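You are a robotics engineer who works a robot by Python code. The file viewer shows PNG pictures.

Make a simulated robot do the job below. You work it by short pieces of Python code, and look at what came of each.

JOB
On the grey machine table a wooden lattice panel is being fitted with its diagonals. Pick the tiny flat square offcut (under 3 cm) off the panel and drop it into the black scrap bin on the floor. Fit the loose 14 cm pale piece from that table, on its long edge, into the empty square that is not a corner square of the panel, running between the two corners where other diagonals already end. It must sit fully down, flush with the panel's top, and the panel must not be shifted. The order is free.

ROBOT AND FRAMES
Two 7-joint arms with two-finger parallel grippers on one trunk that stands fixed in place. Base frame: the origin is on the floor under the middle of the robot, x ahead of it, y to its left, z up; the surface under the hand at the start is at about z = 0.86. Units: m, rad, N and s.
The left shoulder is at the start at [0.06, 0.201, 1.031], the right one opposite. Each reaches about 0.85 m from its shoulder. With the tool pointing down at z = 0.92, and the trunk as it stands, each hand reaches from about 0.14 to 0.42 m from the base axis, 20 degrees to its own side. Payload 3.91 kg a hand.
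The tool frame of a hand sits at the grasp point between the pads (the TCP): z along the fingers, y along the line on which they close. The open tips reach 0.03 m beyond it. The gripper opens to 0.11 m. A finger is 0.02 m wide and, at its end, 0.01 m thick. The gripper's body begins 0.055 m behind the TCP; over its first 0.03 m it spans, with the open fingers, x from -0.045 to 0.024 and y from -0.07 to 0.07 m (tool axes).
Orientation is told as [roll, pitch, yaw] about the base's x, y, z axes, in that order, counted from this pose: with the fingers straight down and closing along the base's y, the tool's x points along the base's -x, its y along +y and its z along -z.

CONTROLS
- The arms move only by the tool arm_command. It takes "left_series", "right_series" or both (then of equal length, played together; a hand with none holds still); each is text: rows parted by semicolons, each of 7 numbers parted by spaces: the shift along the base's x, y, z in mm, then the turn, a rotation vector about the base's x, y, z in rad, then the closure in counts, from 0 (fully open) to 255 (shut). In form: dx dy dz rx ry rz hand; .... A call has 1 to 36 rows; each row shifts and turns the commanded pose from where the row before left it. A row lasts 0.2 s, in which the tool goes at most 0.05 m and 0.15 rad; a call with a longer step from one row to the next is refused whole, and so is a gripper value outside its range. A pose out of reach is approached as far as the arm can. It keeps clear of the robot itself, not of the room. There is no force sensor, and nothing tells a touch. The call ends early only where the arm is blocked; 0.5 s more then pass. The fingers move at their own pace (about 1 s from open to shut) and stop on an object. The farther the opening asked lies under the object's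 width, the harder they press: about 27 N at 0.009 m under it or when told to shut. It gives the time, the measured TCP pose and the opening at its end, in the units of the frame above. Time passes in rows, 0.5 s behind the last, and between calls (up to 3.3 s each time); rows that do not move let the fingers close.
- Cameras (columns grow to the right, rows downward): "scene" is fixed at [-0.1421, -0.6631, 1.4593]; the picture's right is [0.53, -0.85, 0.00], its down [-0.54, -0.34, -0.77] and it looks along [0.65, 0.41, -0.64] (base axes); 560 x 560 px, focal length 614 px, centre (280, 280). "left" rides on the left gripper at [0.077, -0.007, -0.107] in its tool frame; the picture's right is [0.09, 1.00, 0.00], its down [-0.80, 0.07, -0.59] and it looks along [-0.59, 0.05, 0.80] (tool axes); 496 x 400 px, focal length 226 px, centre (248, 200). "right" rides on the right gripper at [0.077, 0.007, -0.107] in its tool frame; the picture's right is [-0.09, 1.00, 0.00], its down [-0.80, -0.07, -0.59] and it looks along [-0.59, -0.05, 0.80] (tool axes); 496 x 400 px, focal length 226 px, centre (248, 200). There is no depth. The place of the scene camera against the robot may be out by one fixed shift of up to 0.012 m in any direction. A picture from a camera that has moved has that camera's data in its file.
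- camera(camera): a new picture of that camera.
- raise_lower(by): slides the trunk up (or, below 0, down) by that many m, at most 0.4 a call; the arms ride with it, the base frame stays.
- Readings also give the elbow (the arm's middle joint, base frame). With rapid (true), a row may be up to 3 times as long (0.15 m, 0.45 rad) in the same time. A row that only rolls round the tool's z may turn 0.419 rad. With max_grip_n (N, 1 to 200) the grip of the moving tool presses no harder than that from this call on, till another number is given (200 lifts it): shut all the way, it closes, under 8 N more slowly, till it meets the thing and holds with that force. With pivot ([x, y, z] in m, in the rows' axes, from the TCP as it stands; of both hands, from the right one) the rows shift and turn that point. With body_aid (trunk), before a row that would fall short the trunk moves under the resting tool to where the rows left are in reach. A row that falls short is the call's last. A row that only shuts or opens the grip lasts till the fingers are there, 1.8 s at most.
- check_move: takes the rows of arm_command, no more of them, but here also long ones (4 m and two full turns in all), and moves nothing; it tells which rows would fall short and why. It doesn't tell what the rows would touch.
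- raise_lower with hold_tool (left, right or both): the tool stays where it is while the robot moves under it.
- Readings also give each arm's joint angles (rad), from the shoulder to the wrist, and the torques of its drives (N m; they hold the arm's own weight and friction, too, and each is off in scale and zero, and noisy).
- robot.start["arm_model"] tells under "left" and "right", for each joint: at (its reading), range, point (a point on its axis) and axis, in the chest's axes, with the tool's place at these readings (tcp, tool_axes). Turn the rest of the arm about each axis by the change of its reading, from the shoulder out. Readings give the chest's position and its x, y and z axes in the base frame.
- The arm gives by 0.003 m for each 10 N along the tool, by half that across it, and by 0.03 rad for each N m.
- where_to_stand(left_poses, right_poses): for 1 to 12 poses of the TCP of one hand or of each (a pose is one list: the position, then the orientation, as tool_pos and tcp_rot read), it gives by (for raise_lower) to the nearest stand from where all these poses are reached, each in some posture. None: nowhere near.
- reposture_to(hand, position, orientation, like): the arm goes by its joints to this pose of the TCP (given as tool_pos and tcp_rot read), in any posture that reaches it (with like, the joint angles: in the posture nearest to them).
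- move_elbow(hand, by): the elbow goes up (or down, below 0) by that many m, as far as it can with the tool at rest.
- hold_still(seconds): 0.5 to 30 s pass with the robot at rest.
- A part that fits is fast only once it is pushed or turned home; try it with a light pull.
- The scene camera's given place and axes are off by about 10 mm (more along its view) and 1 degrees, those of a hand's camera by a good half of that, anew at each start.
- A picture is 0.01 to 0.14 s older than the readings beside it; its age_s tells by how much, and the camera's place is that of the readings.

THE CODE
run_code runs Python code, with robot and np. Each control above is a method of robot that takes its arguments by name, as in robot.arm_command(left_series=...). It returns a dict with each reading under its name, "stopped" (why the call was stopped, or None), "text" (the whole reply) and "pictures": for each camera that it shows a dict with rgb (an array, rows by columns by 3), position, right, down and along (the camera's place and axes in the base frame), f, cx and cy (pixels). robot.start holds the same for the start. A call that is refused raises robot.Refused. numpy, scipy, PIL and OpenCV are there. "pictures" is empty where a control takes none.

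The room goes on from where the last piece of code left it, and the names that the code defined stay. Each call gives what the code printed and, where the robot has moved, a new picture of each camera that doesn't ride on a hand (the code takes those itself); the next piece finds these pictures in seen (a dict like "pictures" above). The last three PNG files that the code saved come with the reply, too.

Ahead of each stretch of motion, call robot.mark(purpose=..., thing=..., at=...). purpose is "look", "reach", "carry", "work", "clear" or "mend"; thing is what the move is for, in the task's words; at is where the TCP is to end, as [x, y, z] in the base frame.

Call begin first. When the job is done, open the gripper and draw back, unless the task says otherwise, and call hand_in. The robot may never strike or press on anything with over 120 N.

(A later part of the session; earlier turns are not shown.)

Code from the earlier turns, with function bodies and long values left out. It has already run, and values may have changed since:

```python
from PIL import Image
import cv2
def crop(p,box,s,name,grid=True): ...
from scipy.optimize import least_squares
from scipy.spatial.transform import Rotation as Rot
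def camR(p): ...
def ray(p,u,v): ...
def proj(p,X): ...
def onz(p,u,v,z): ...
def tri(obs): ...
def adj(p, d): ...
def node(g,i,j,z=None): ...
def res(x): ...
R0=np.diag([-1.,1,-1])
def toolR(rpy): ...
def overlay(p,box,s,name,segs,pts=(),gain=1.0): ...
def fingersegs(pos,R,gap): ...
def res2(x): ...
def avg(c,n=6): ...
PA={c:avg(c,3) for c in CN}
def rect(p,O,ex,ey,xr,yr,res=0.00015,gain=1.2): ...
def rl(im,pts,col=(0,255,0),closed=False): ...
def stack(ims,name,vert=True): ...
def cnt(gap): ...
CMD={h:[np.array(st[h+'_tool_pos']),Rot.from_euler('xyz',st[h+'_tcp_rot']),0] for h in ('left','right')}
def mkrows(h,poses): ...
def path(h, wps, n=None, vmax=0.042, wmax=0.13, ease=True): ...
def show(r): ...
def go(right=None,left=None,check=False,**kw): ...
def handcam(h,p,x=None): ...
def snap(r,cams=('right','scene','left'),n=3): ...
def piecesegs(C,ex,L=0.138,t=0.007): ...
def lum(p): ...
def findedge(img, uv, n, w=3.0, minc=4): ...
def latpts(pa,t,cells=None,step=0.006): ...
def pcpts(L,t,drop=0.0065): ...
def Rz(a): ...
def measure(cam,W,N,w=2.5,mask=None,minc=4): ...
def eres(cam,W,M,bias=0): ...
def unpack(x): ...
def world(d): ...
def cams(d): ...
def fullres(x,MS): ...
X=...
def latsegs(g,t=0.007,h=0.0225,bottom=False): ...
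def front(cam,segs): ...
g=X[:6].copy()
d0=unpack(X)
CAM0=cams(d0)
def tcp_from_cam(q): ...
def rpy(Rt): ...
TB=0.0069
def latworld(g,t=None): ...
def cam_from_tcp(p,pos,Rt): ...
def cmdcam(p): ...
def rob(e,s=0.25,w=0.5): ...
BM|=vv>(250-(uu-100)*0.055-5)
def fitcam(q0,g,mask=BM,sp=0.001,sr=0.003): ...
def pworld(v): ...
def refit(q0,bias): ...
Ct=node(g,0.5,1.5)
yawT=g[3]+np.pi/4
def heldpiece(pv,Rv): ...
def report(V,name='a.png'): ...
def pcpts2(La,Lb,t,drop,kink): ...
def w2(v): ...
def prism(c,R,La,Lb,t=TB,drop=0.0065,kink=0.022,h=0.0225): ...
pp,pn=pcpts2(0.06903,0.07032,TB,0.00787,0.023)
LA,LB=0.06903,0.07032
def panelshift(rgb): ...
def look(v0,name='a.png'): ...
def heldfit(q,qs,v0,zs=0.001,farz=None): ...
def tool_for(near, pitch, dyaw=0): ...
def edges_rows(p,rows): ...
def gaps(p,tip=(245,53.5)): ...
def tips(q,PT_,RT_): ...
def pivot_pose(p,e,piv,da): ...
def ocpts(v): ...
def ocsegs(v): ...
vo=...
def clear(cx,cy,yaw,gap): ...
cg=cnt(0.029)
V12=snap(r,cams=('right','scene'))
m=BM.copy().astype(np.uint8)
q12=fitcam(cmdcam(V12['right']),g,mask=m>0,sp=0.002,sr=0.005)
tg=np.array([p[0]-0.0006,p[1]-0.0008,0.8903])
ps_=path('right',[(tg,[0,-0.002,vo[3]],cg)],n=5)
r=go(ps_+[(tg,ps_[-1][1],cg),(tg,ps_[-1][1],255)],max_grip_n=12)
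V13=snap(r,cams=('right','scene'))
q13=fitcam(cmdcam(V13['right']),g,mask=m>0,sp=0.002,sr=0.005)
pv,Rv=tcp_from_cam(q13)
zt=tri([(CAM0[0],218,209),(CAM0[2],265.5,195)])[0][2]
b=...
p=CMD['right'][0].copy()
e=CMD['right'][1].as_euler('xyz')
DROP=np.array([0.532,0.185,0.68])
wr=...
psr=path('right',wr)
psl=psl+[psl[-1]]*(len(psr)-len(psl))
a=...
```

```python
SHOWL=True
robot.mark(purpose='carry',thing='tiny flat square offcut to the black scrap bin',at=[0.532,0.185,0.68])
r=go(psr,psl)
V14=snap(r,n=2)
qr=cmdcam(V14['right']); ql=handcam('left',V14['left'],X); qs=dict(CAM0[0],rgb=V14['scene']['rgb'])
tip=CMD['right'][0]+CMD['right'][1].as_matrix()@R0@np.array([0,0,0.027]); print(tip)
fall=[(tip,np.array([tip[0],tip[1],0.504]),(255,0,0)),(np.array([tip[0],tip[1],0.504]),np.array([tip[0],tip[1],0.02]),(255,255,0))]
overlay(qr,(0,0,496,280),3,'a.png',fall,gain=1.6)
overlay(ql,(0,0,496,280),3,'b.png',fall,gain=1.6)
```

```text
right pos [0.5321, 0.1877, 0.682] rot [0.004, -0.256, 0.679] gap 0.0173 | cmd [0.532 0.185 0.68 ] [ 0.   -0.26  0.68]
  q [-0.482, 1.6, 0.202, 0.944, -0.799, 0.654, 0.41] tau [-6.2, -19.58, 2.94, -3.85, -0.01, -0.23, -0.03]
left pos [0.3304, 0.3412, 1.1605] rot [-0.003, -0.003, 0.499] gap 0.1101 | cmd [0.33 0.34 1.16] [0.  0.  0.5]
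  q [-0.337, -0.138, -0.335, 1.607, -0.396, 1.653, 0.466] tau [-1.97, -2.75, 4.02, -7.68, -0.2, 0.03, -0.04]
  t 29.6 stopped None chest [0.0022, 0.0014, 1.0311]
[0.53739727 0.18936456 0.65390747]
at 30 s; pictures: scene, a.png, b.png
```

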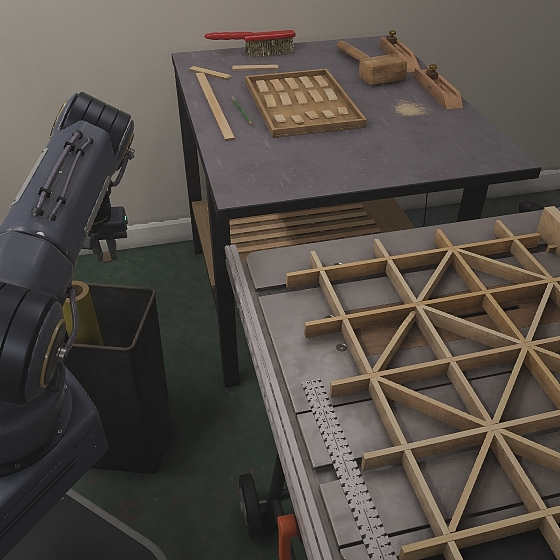

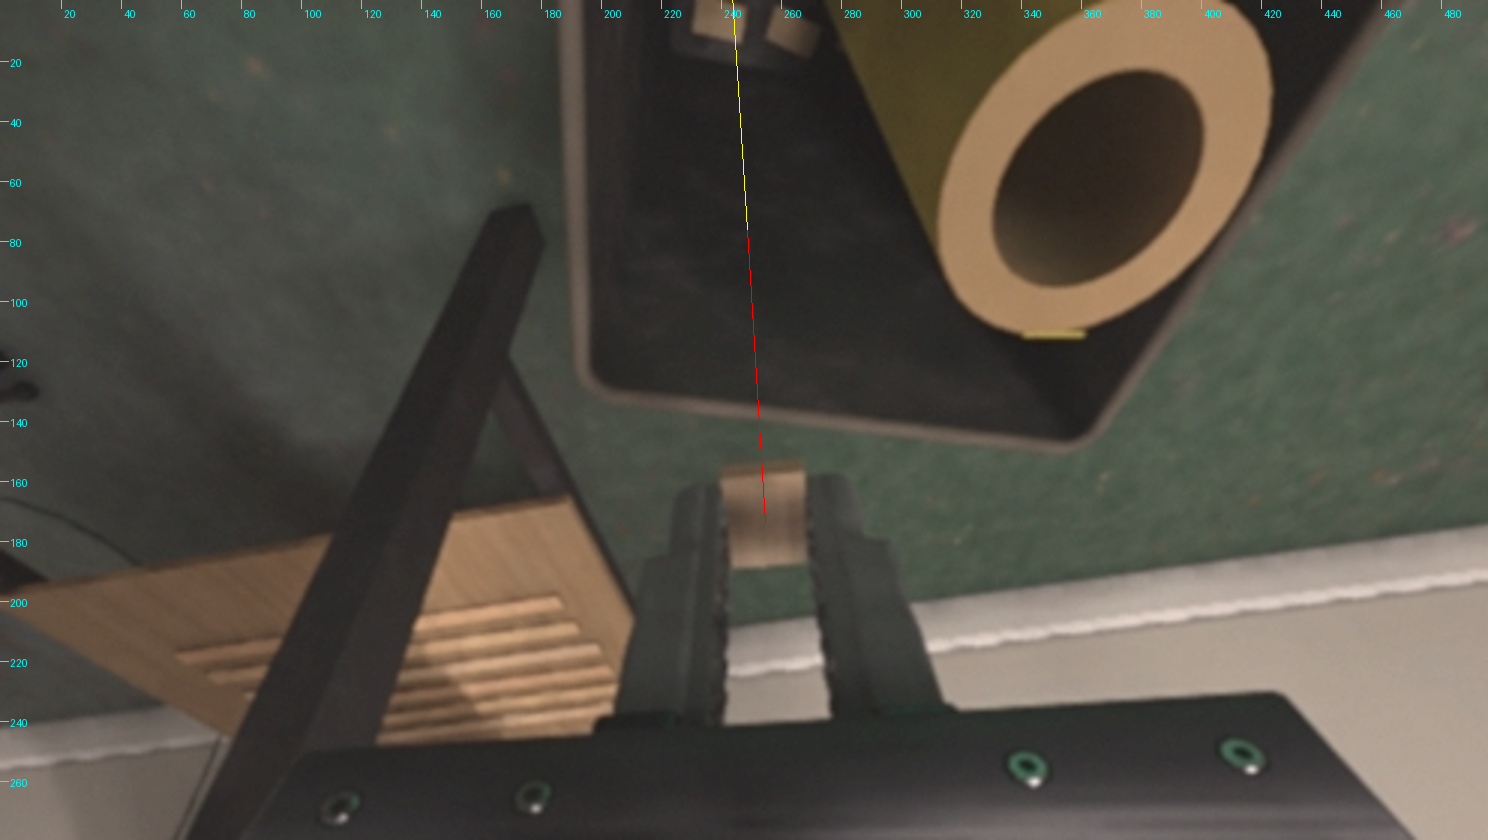

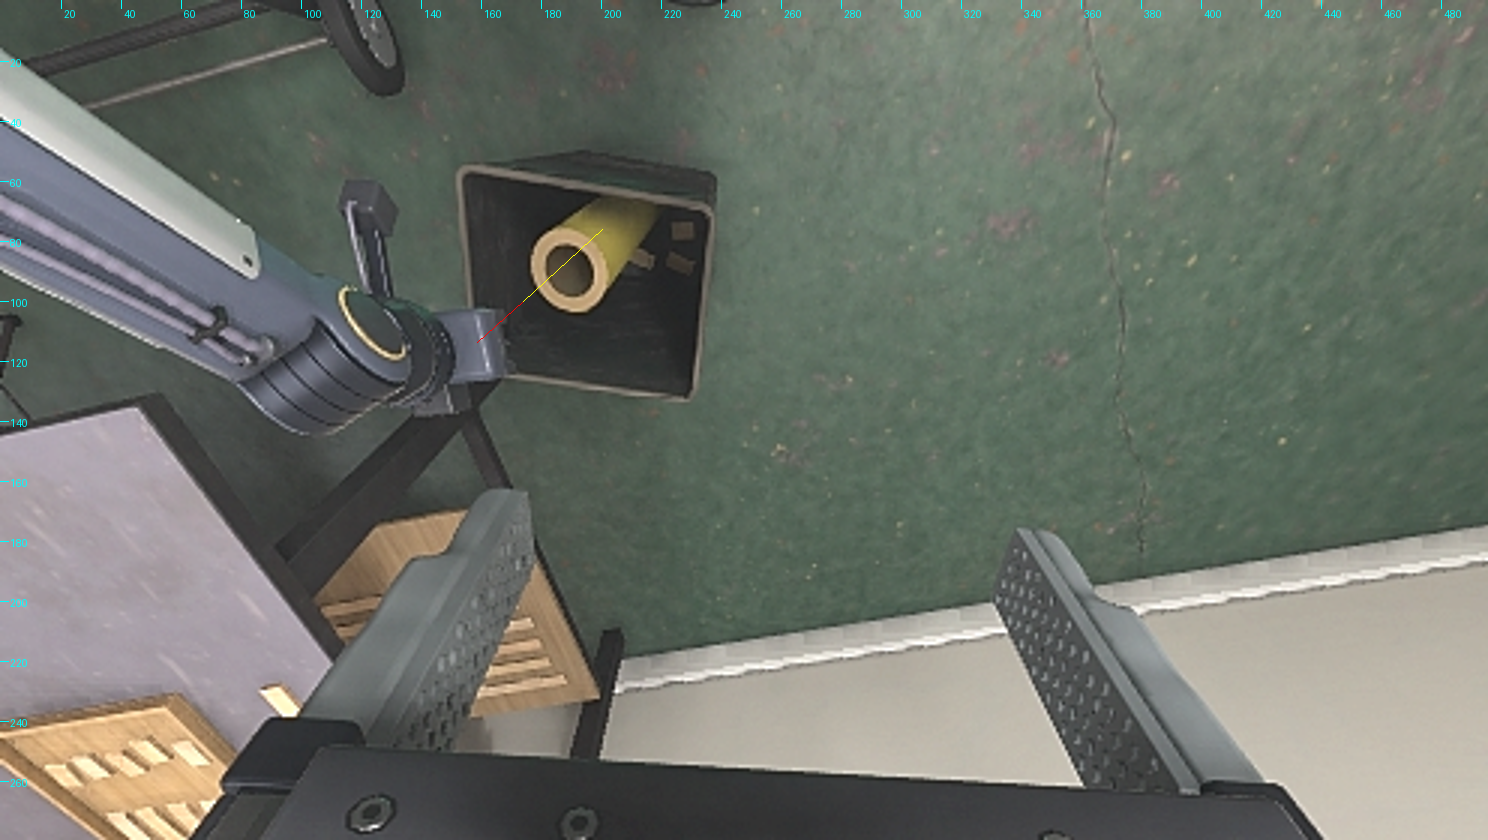

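```python
p=CMD['right'][0].copy()
robot.mark(purpose='clear',thing='tiny flat square offcut into the black scrap bin',at=[0.47,0.10,0.86])
r=go([(p,CMD['right'][1],cnt(0.06))])
V15=snap(r,cams=('right',),n=3)
r=go(path('right',[([0.47,0.10,0.86],[0,0,0.60],0)]))
V16=snap(r,n=3)
ims=[]
for V in (V14,V15):
    ims.append(Image.fromarray(np.clip(V['right']['rgb']*2.0,0,255).astype(np.uint8)).crop((170,0,340,200)).resize((680,800),Image.BICUBIC))
stack(ims,'a.png',False)
overlay(V16['right'],(100,0,400,250),4,'b.png',[],gain=2.0)
ims=[]
for V in (V14,V16):
    ims.append(Image.fromarray(np.clip(V['left']['rgb']*2.0,0,255).astype(np.uint8)).crop((130,30,260,160)).resize((650,650),Image.BICUBIC))
stack(ims,'c.png',False)
```

```text
right pos [0.5324, 0.1872, 0.682] rot [0.003, -0.258, 0.68] gap 0.0596 | cmd [0.532 0.185 0.68 ] [ 0.   -0.26  0.68]
  q [-0.482, 1.6, 0.201, 0.946, -0.799, 0.651, 0.412] tau [-6.16, -19.07, 3.0, -3.93, 0.0, -0.22, -0.01]
left pos [0.3305, 0.3413, 1.1605] rot [-0.003, -0.001, 0.499] gap 0.1101 | cmd [0.33 0.34 1.16] [0.  0.  0.5]
  q [-0.337, -0.138, -0.335, 1.607, -0.396, 1.655, 0.466] tau [-1.88, -2.14, 3.72, -7.31, -0.24, 0.04, -0.1]
  t 30.6 stopped None chest [0.0022, 0.0015, 1.0311]
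right pos [0.4695, 0.1023, 0.8583] rot [0.003, -0.003, 0.6] gap 0.1093 | cmd [0.47 0.1  0.86] [0.  0.  0.6]
  q [-0.445, 1.094, 0.295, 1.351, -0.644, 1.033, 0.438] tau [-5.6, -16.23, 3.85, -4.56, 0.13, 0.08, -0.06]
left pos [0.3305, 0.3413, 1.1604] rot [-0.003, -0.001, 0.499] gap 0.1101 | cmd [0.33 0.34 1.16] [0.  0.  0.5]
  q [-0.337, -0.138, -0.337, 1.611, -0.396, 1.649, 0.464] tau [-1.69, -1.89, 3.98, -7.67, -0.17, -0.02, -0.02]
  t 32.5 stopped None chest [0.0, 0.0009, 1.0321]
at 32 s; pictures: scene, a.png, b.png, c.png
```

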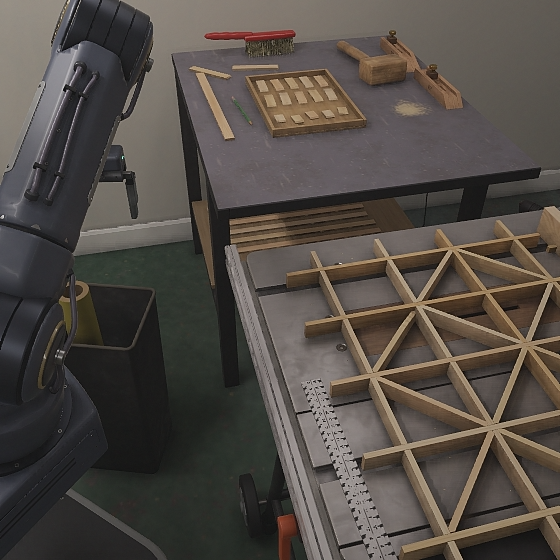

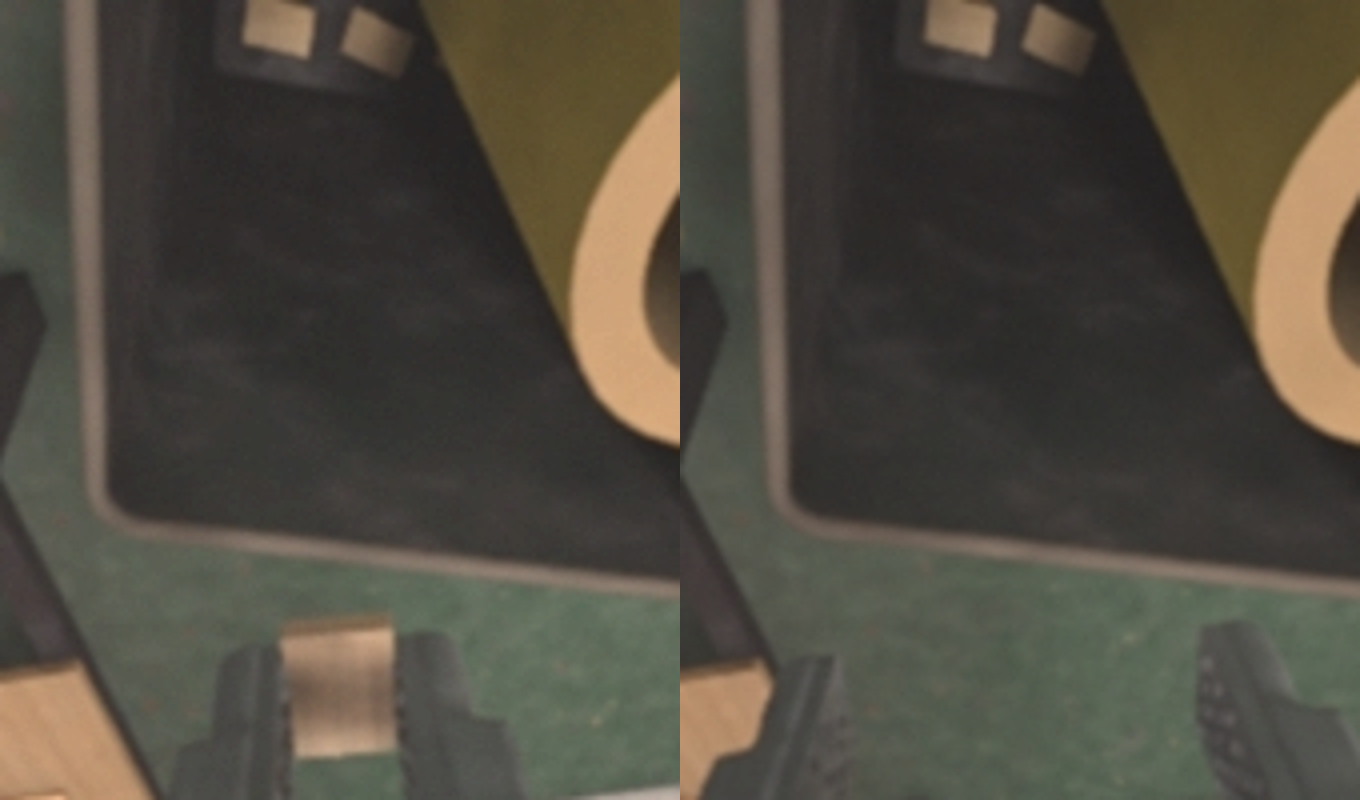

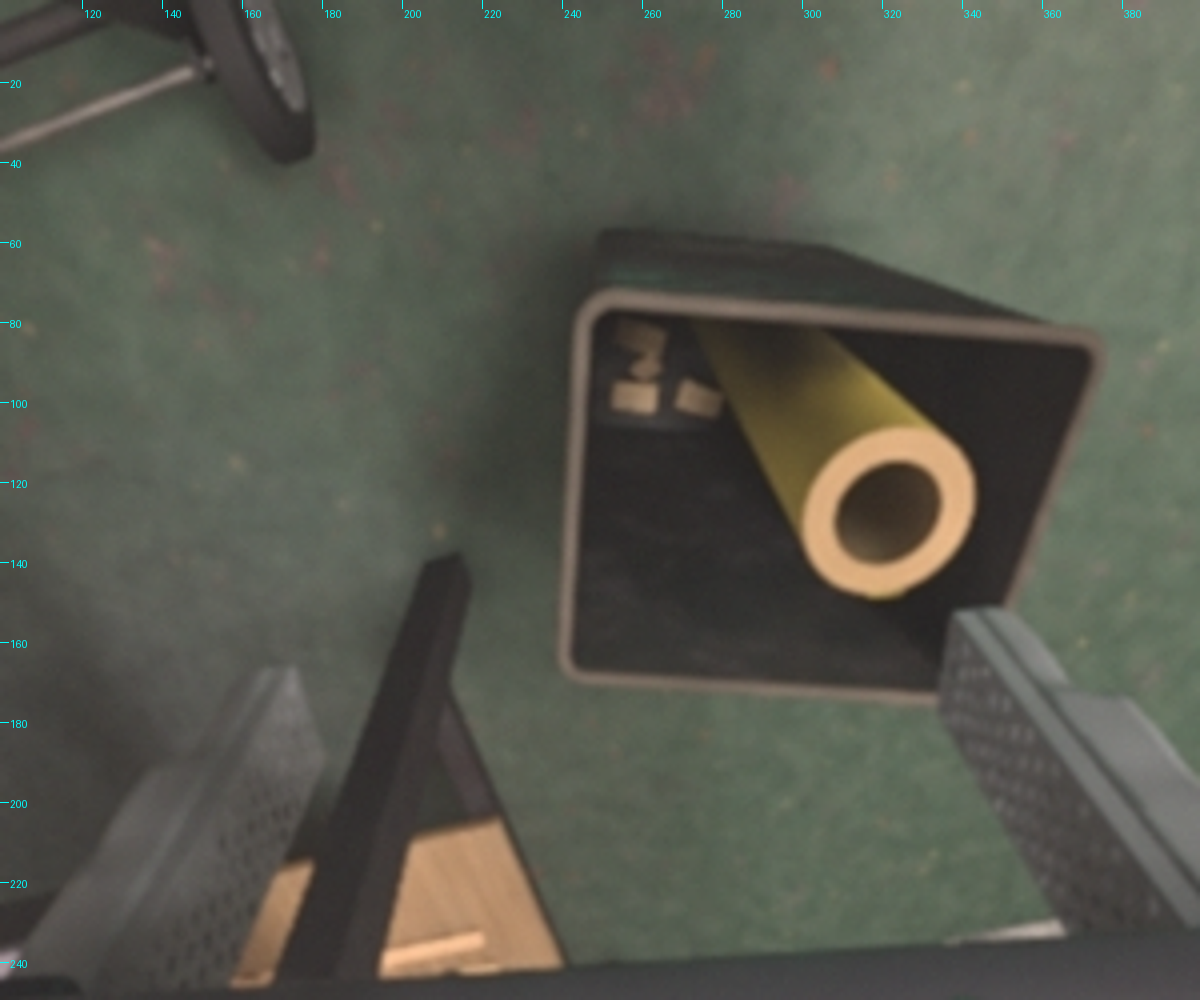

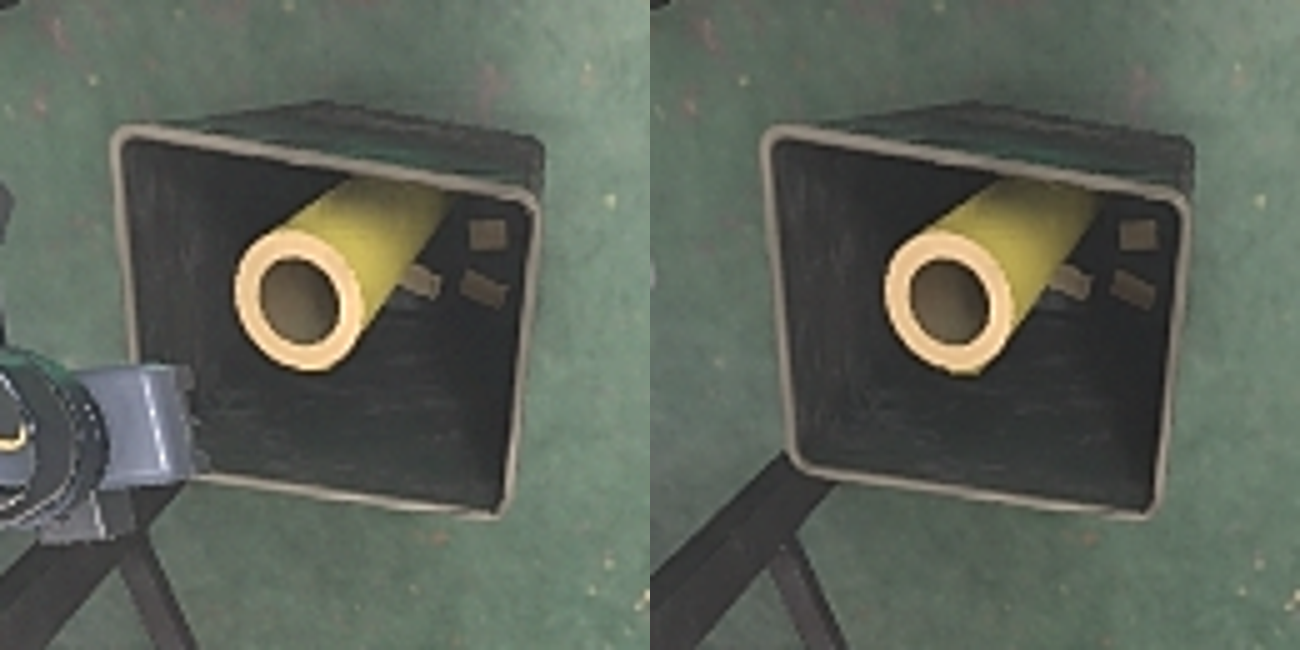

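```python
qr=cmdcam(V16['right']); W_=onz(qr,261,91,0.018); print('small thing in bin',W_.round(3))
ims=[rect(q,np.array([W_[0],W_[1],0.018]),np.array([1.,0,0]),np.array([0,1.,0]),(-0.08,0.08),(-0.08,0.08),res=0.0003,gain=2.5) for q in (qr,CAM0[2])]
stack(ims,'a.png',False)
qs=dict(CAM0[0],rgb=V16['scene']['rgb']); sh=panelshift(V16['scene']['rgb'])
# height of the fitted piece from two views (hand view from beside the offcut + scene)
g2=g.copy(); c0=node(g,1.5,2); g2[:3]=Rz(sh[2])@(g[:3]-c0)+c0+[sh[0],sh[1],0]; g2[3]+=sh[2]
qh=fitcam(cmdcam(V12['right']),g2,mask=m>0,sp=0.002,sr=0.005); Ct2=node(g2,0.5,1.5)
v=np.r_[Ct2+[-0.0006,0,0],yawT,0]
for w in (2.5,1.5):
    Ms=[measure(q,*pworld(v),w=w) for q in (qh,qs)]
    Ms=[M[pp[M[:,0].astype(int),0]<0.02] for M in Ms]
    v=least_squares(lambda v:np.concatenate([rob(eres(q,pworld(v)[0],M,d0['bias'][c])) for q,M,c in zip((qh,qs),Ms,('right','scene'))]),v,x_scale=1e-3).x
print('piece top vs panel top mm',((v[:3]-Ct2)*1000).round(2),'yaw err',round(v[3]-g2[3]-np.pi/4,4),'pitch',round(v[4],4),[len(M) for M in Ms])
overlay(qs,(280,220,560,460),4,'b.png',[],gain=1.3)
dif=np.abs(V16['scene']['rgb'].astype(int)-PA['scene']['rgb'].astype(int)).max(2)
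Image.fromarray(np.clip(dif*3,0,255).astype(np.uint8)).resize((1120,1120)).save('c.png')
```

```text
small thing in bin [0.54  0.196 0.018]
panel shift mm [-0.2  -0.46] turn mrad -0.85 1144
numpy/_core/fromnumeric.py:3860: RuntimeWarning: Mean of empty slice.
  return _methods._mean(a, axis=axis, dtype=dtype,
numpy/_core/_methods.py:144: RuntimeWarning: invalid value encountered in scalar divide
  ret = ret.dtype.type(ret / rcount)
cam fit n 0 med nan dv [0. 0. 0. 0. 0. 0.]
piece top vs panel top mm [ 5.5  -0.96  1.94] yaw err -0.0368 pitch -0.1249 [0, 98]
at 32 s; pictures: a.png, b.png, c.png
```

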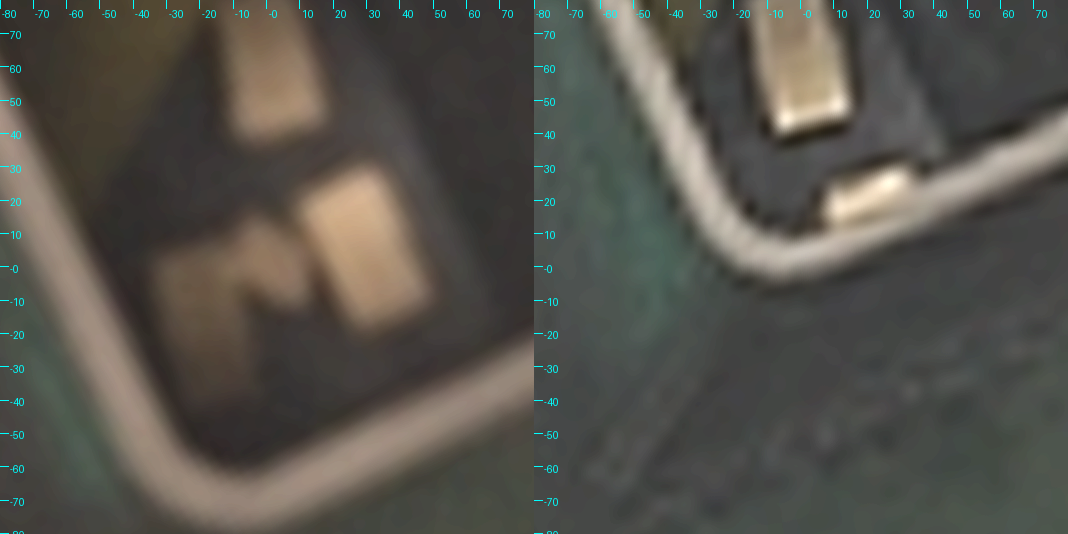

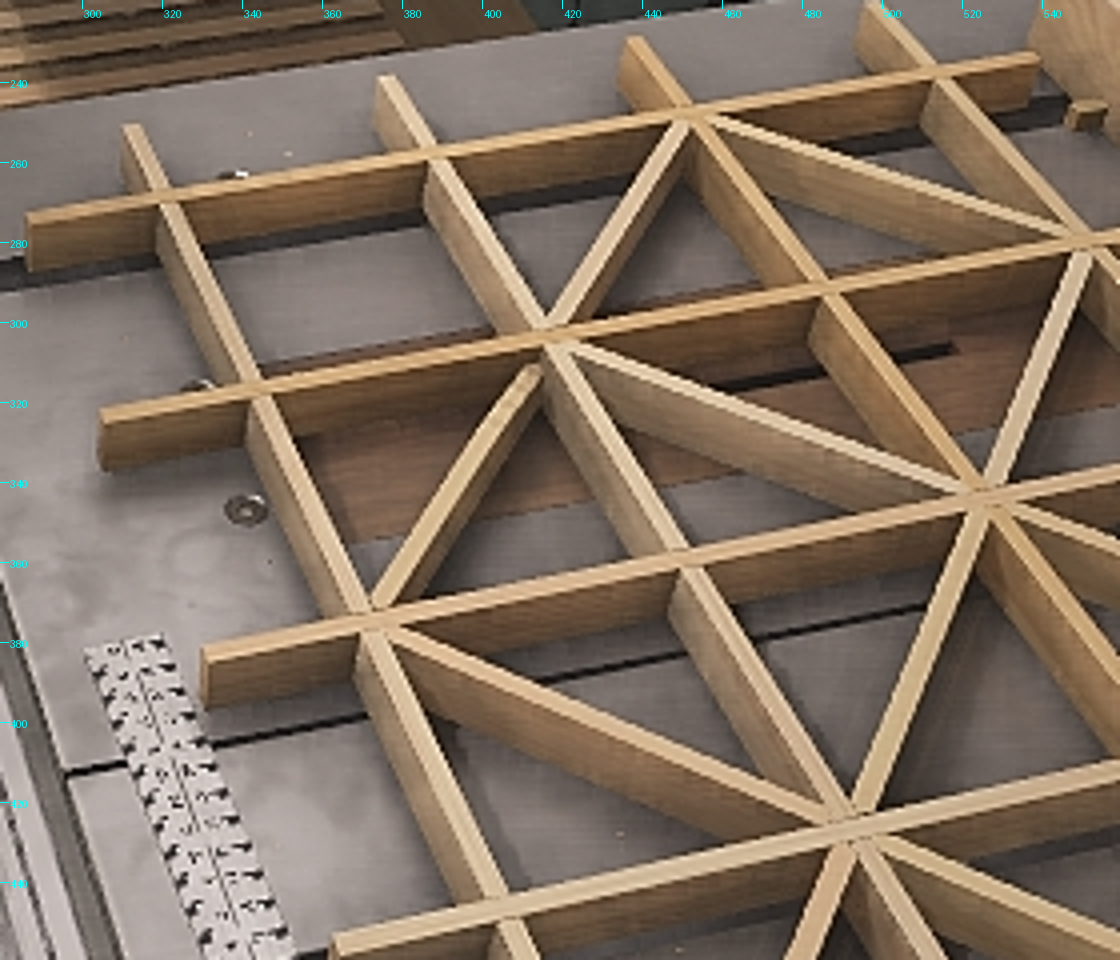

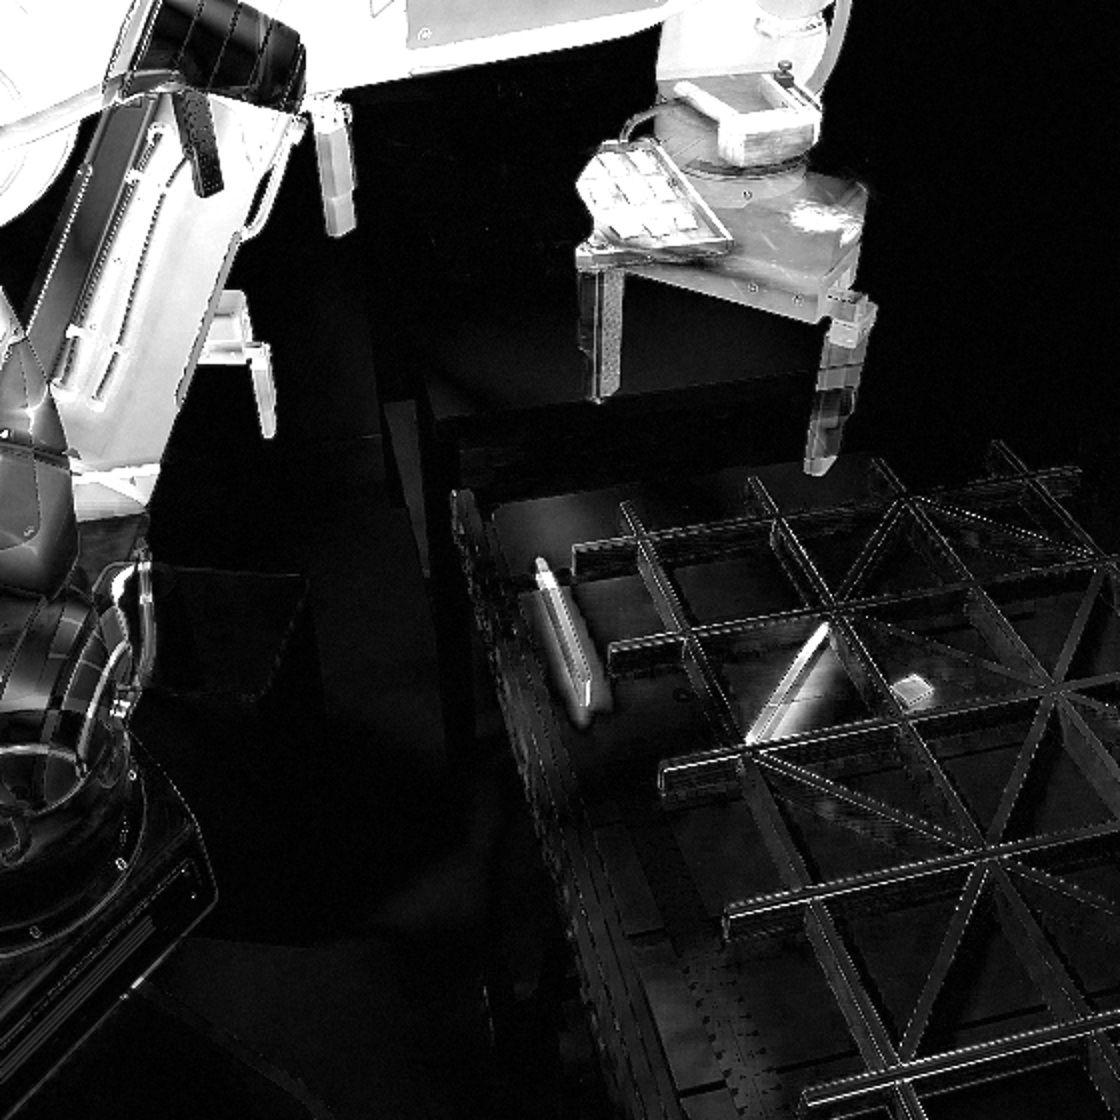

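```python
qh=fitcam(q12,g2,mask=m>0,sp=0.002,sr=0.005)
v=np.r_[Ct2+[-0.0006,0,0],yawT,0]
for w in (2.5,1.5):
    Ms=[measure(q,*pworld(v),w=w) for q in (qh,qs)]
    Ms=[M[pp[M[:,0].astype(int),0]<0.02] for M in Ms]
    v=least_squares(lambda v:np.concatenate([rob(eres(q,pworld(v)[0],M,d0['bias'][c])) for q,M,c in zip((qh,qs),Ms,('right','scene'))]+[[(v[0]-Ct2[0]+0.0006)/0.0004]]),v,x_scale=1e-3).x
print('piece top vs panel top mm',((v[:3]-Ct2)*1000).round(2),'yaw err',round(v[3]-g2[3]-np.pi/4,4),'pitch',round(v[4],4),[len(M) for M in Ms])
ideal=prism(Ct2+Rz(yawT)@[-0.00065,0,0],Rz(g2[3]+np.pi/4),LA,LB,drop=0.00787)
overlay(qs,(355,295,430,385),11,'a.png',ideal[:8],gain=1.3)
overlay(qh,(270,0,400,170),6,'b.png',front(qh,ideal[:16]),gain=1.3)
overlay(qs,(510,200,560,280),12,'c.png',[],gain=1.4)
```

```text
cam fit n 431 med 0.155 dv [-0.0004  0.0001  0.0001 -0.0002  0.0006 -0.0006]
piece top vs panel top mm [-0.57  0.78 -3.86] yaw err 0.0215 pitch 0.0728 [35, 98]
at 32 s; pictures: a.png, b.png, c.png
```

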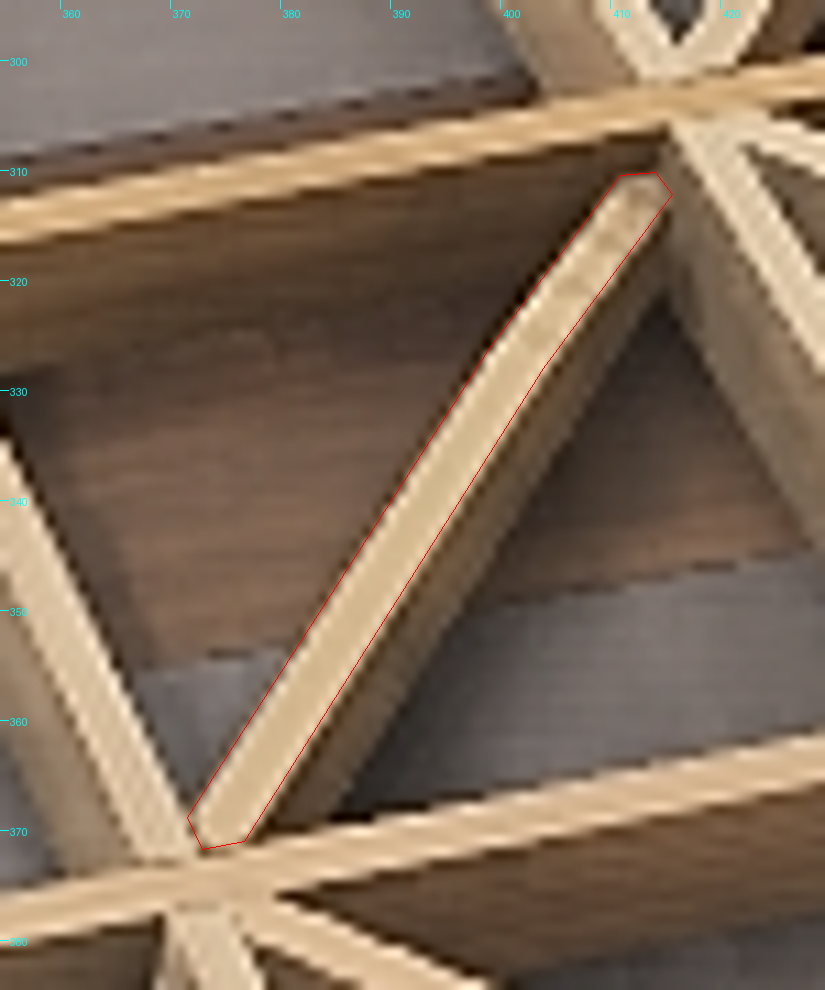

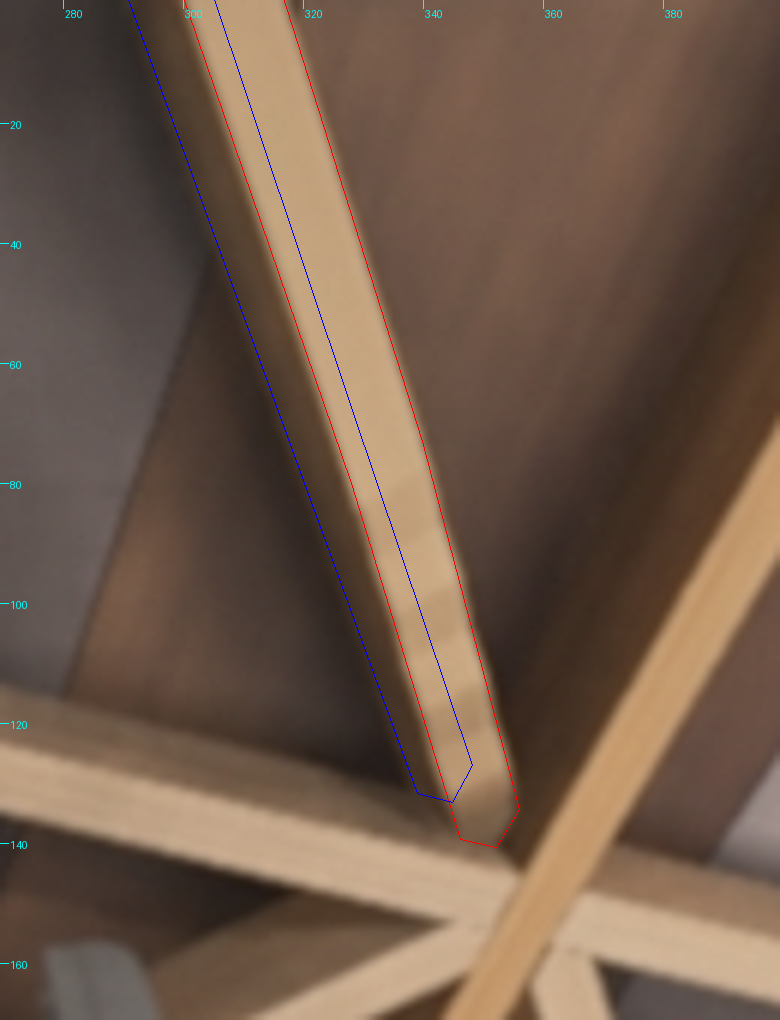

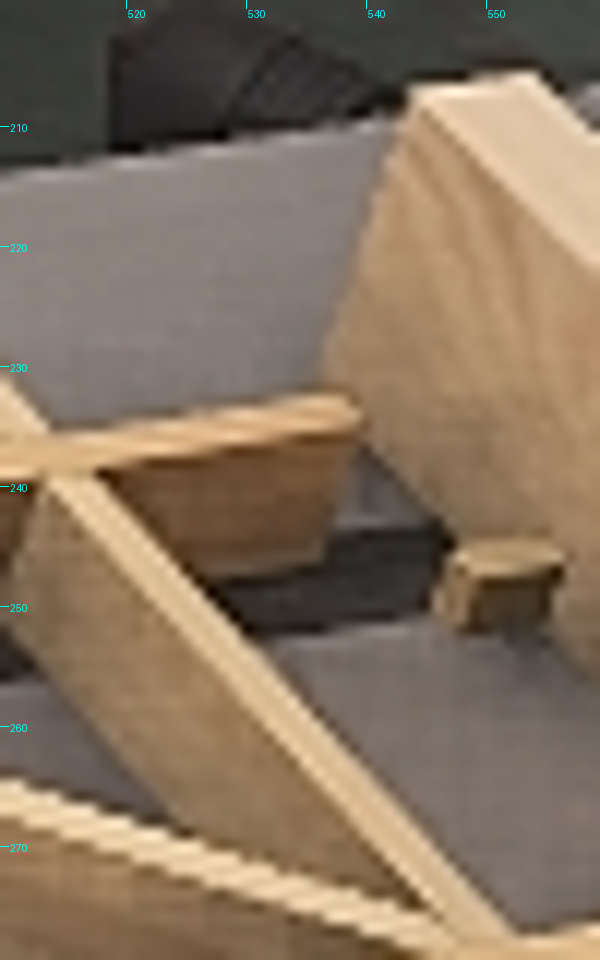

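```python
base_=np.r_[Ct2+Rz(yawT)@[-0.00065,0,0],g2[3]+np.pi/4,0]
mk=lambda u:base_+[0,0,u[0],0,u[1]]
for nm,qq in (('scene',[(qs,'scene')]),('both',[(qh,'right'),(qs,'scene')])):
    u=np.zeros(2)
    for w in (2.5,1.5):
        Ms=[measure(q,*pworld(mk(u)),w=w) for q,_ in qq]
        u=least_squares(lambda u:np.concatenate([rob(eres(q,pworld(mk(u))[0],M,d0['bias'][c])) for (q,c),M in zip(qq,Ms)]),u,x_scale=1e-3).x
    print(nm,'top above panel mm',round(u[0]*1000,2),'pitch',round(u[1],4),[len(M) for M in Ms])
```

```text
scene top above panel mm -1.16 pitch -0.0041 [156]
both top above panel mm -0.5 pitch -0.0001 [78, 156]
at 32 s; pictures: none, as the robot has not moved
```

Request:
hand_in()

```text
Handed in.
```

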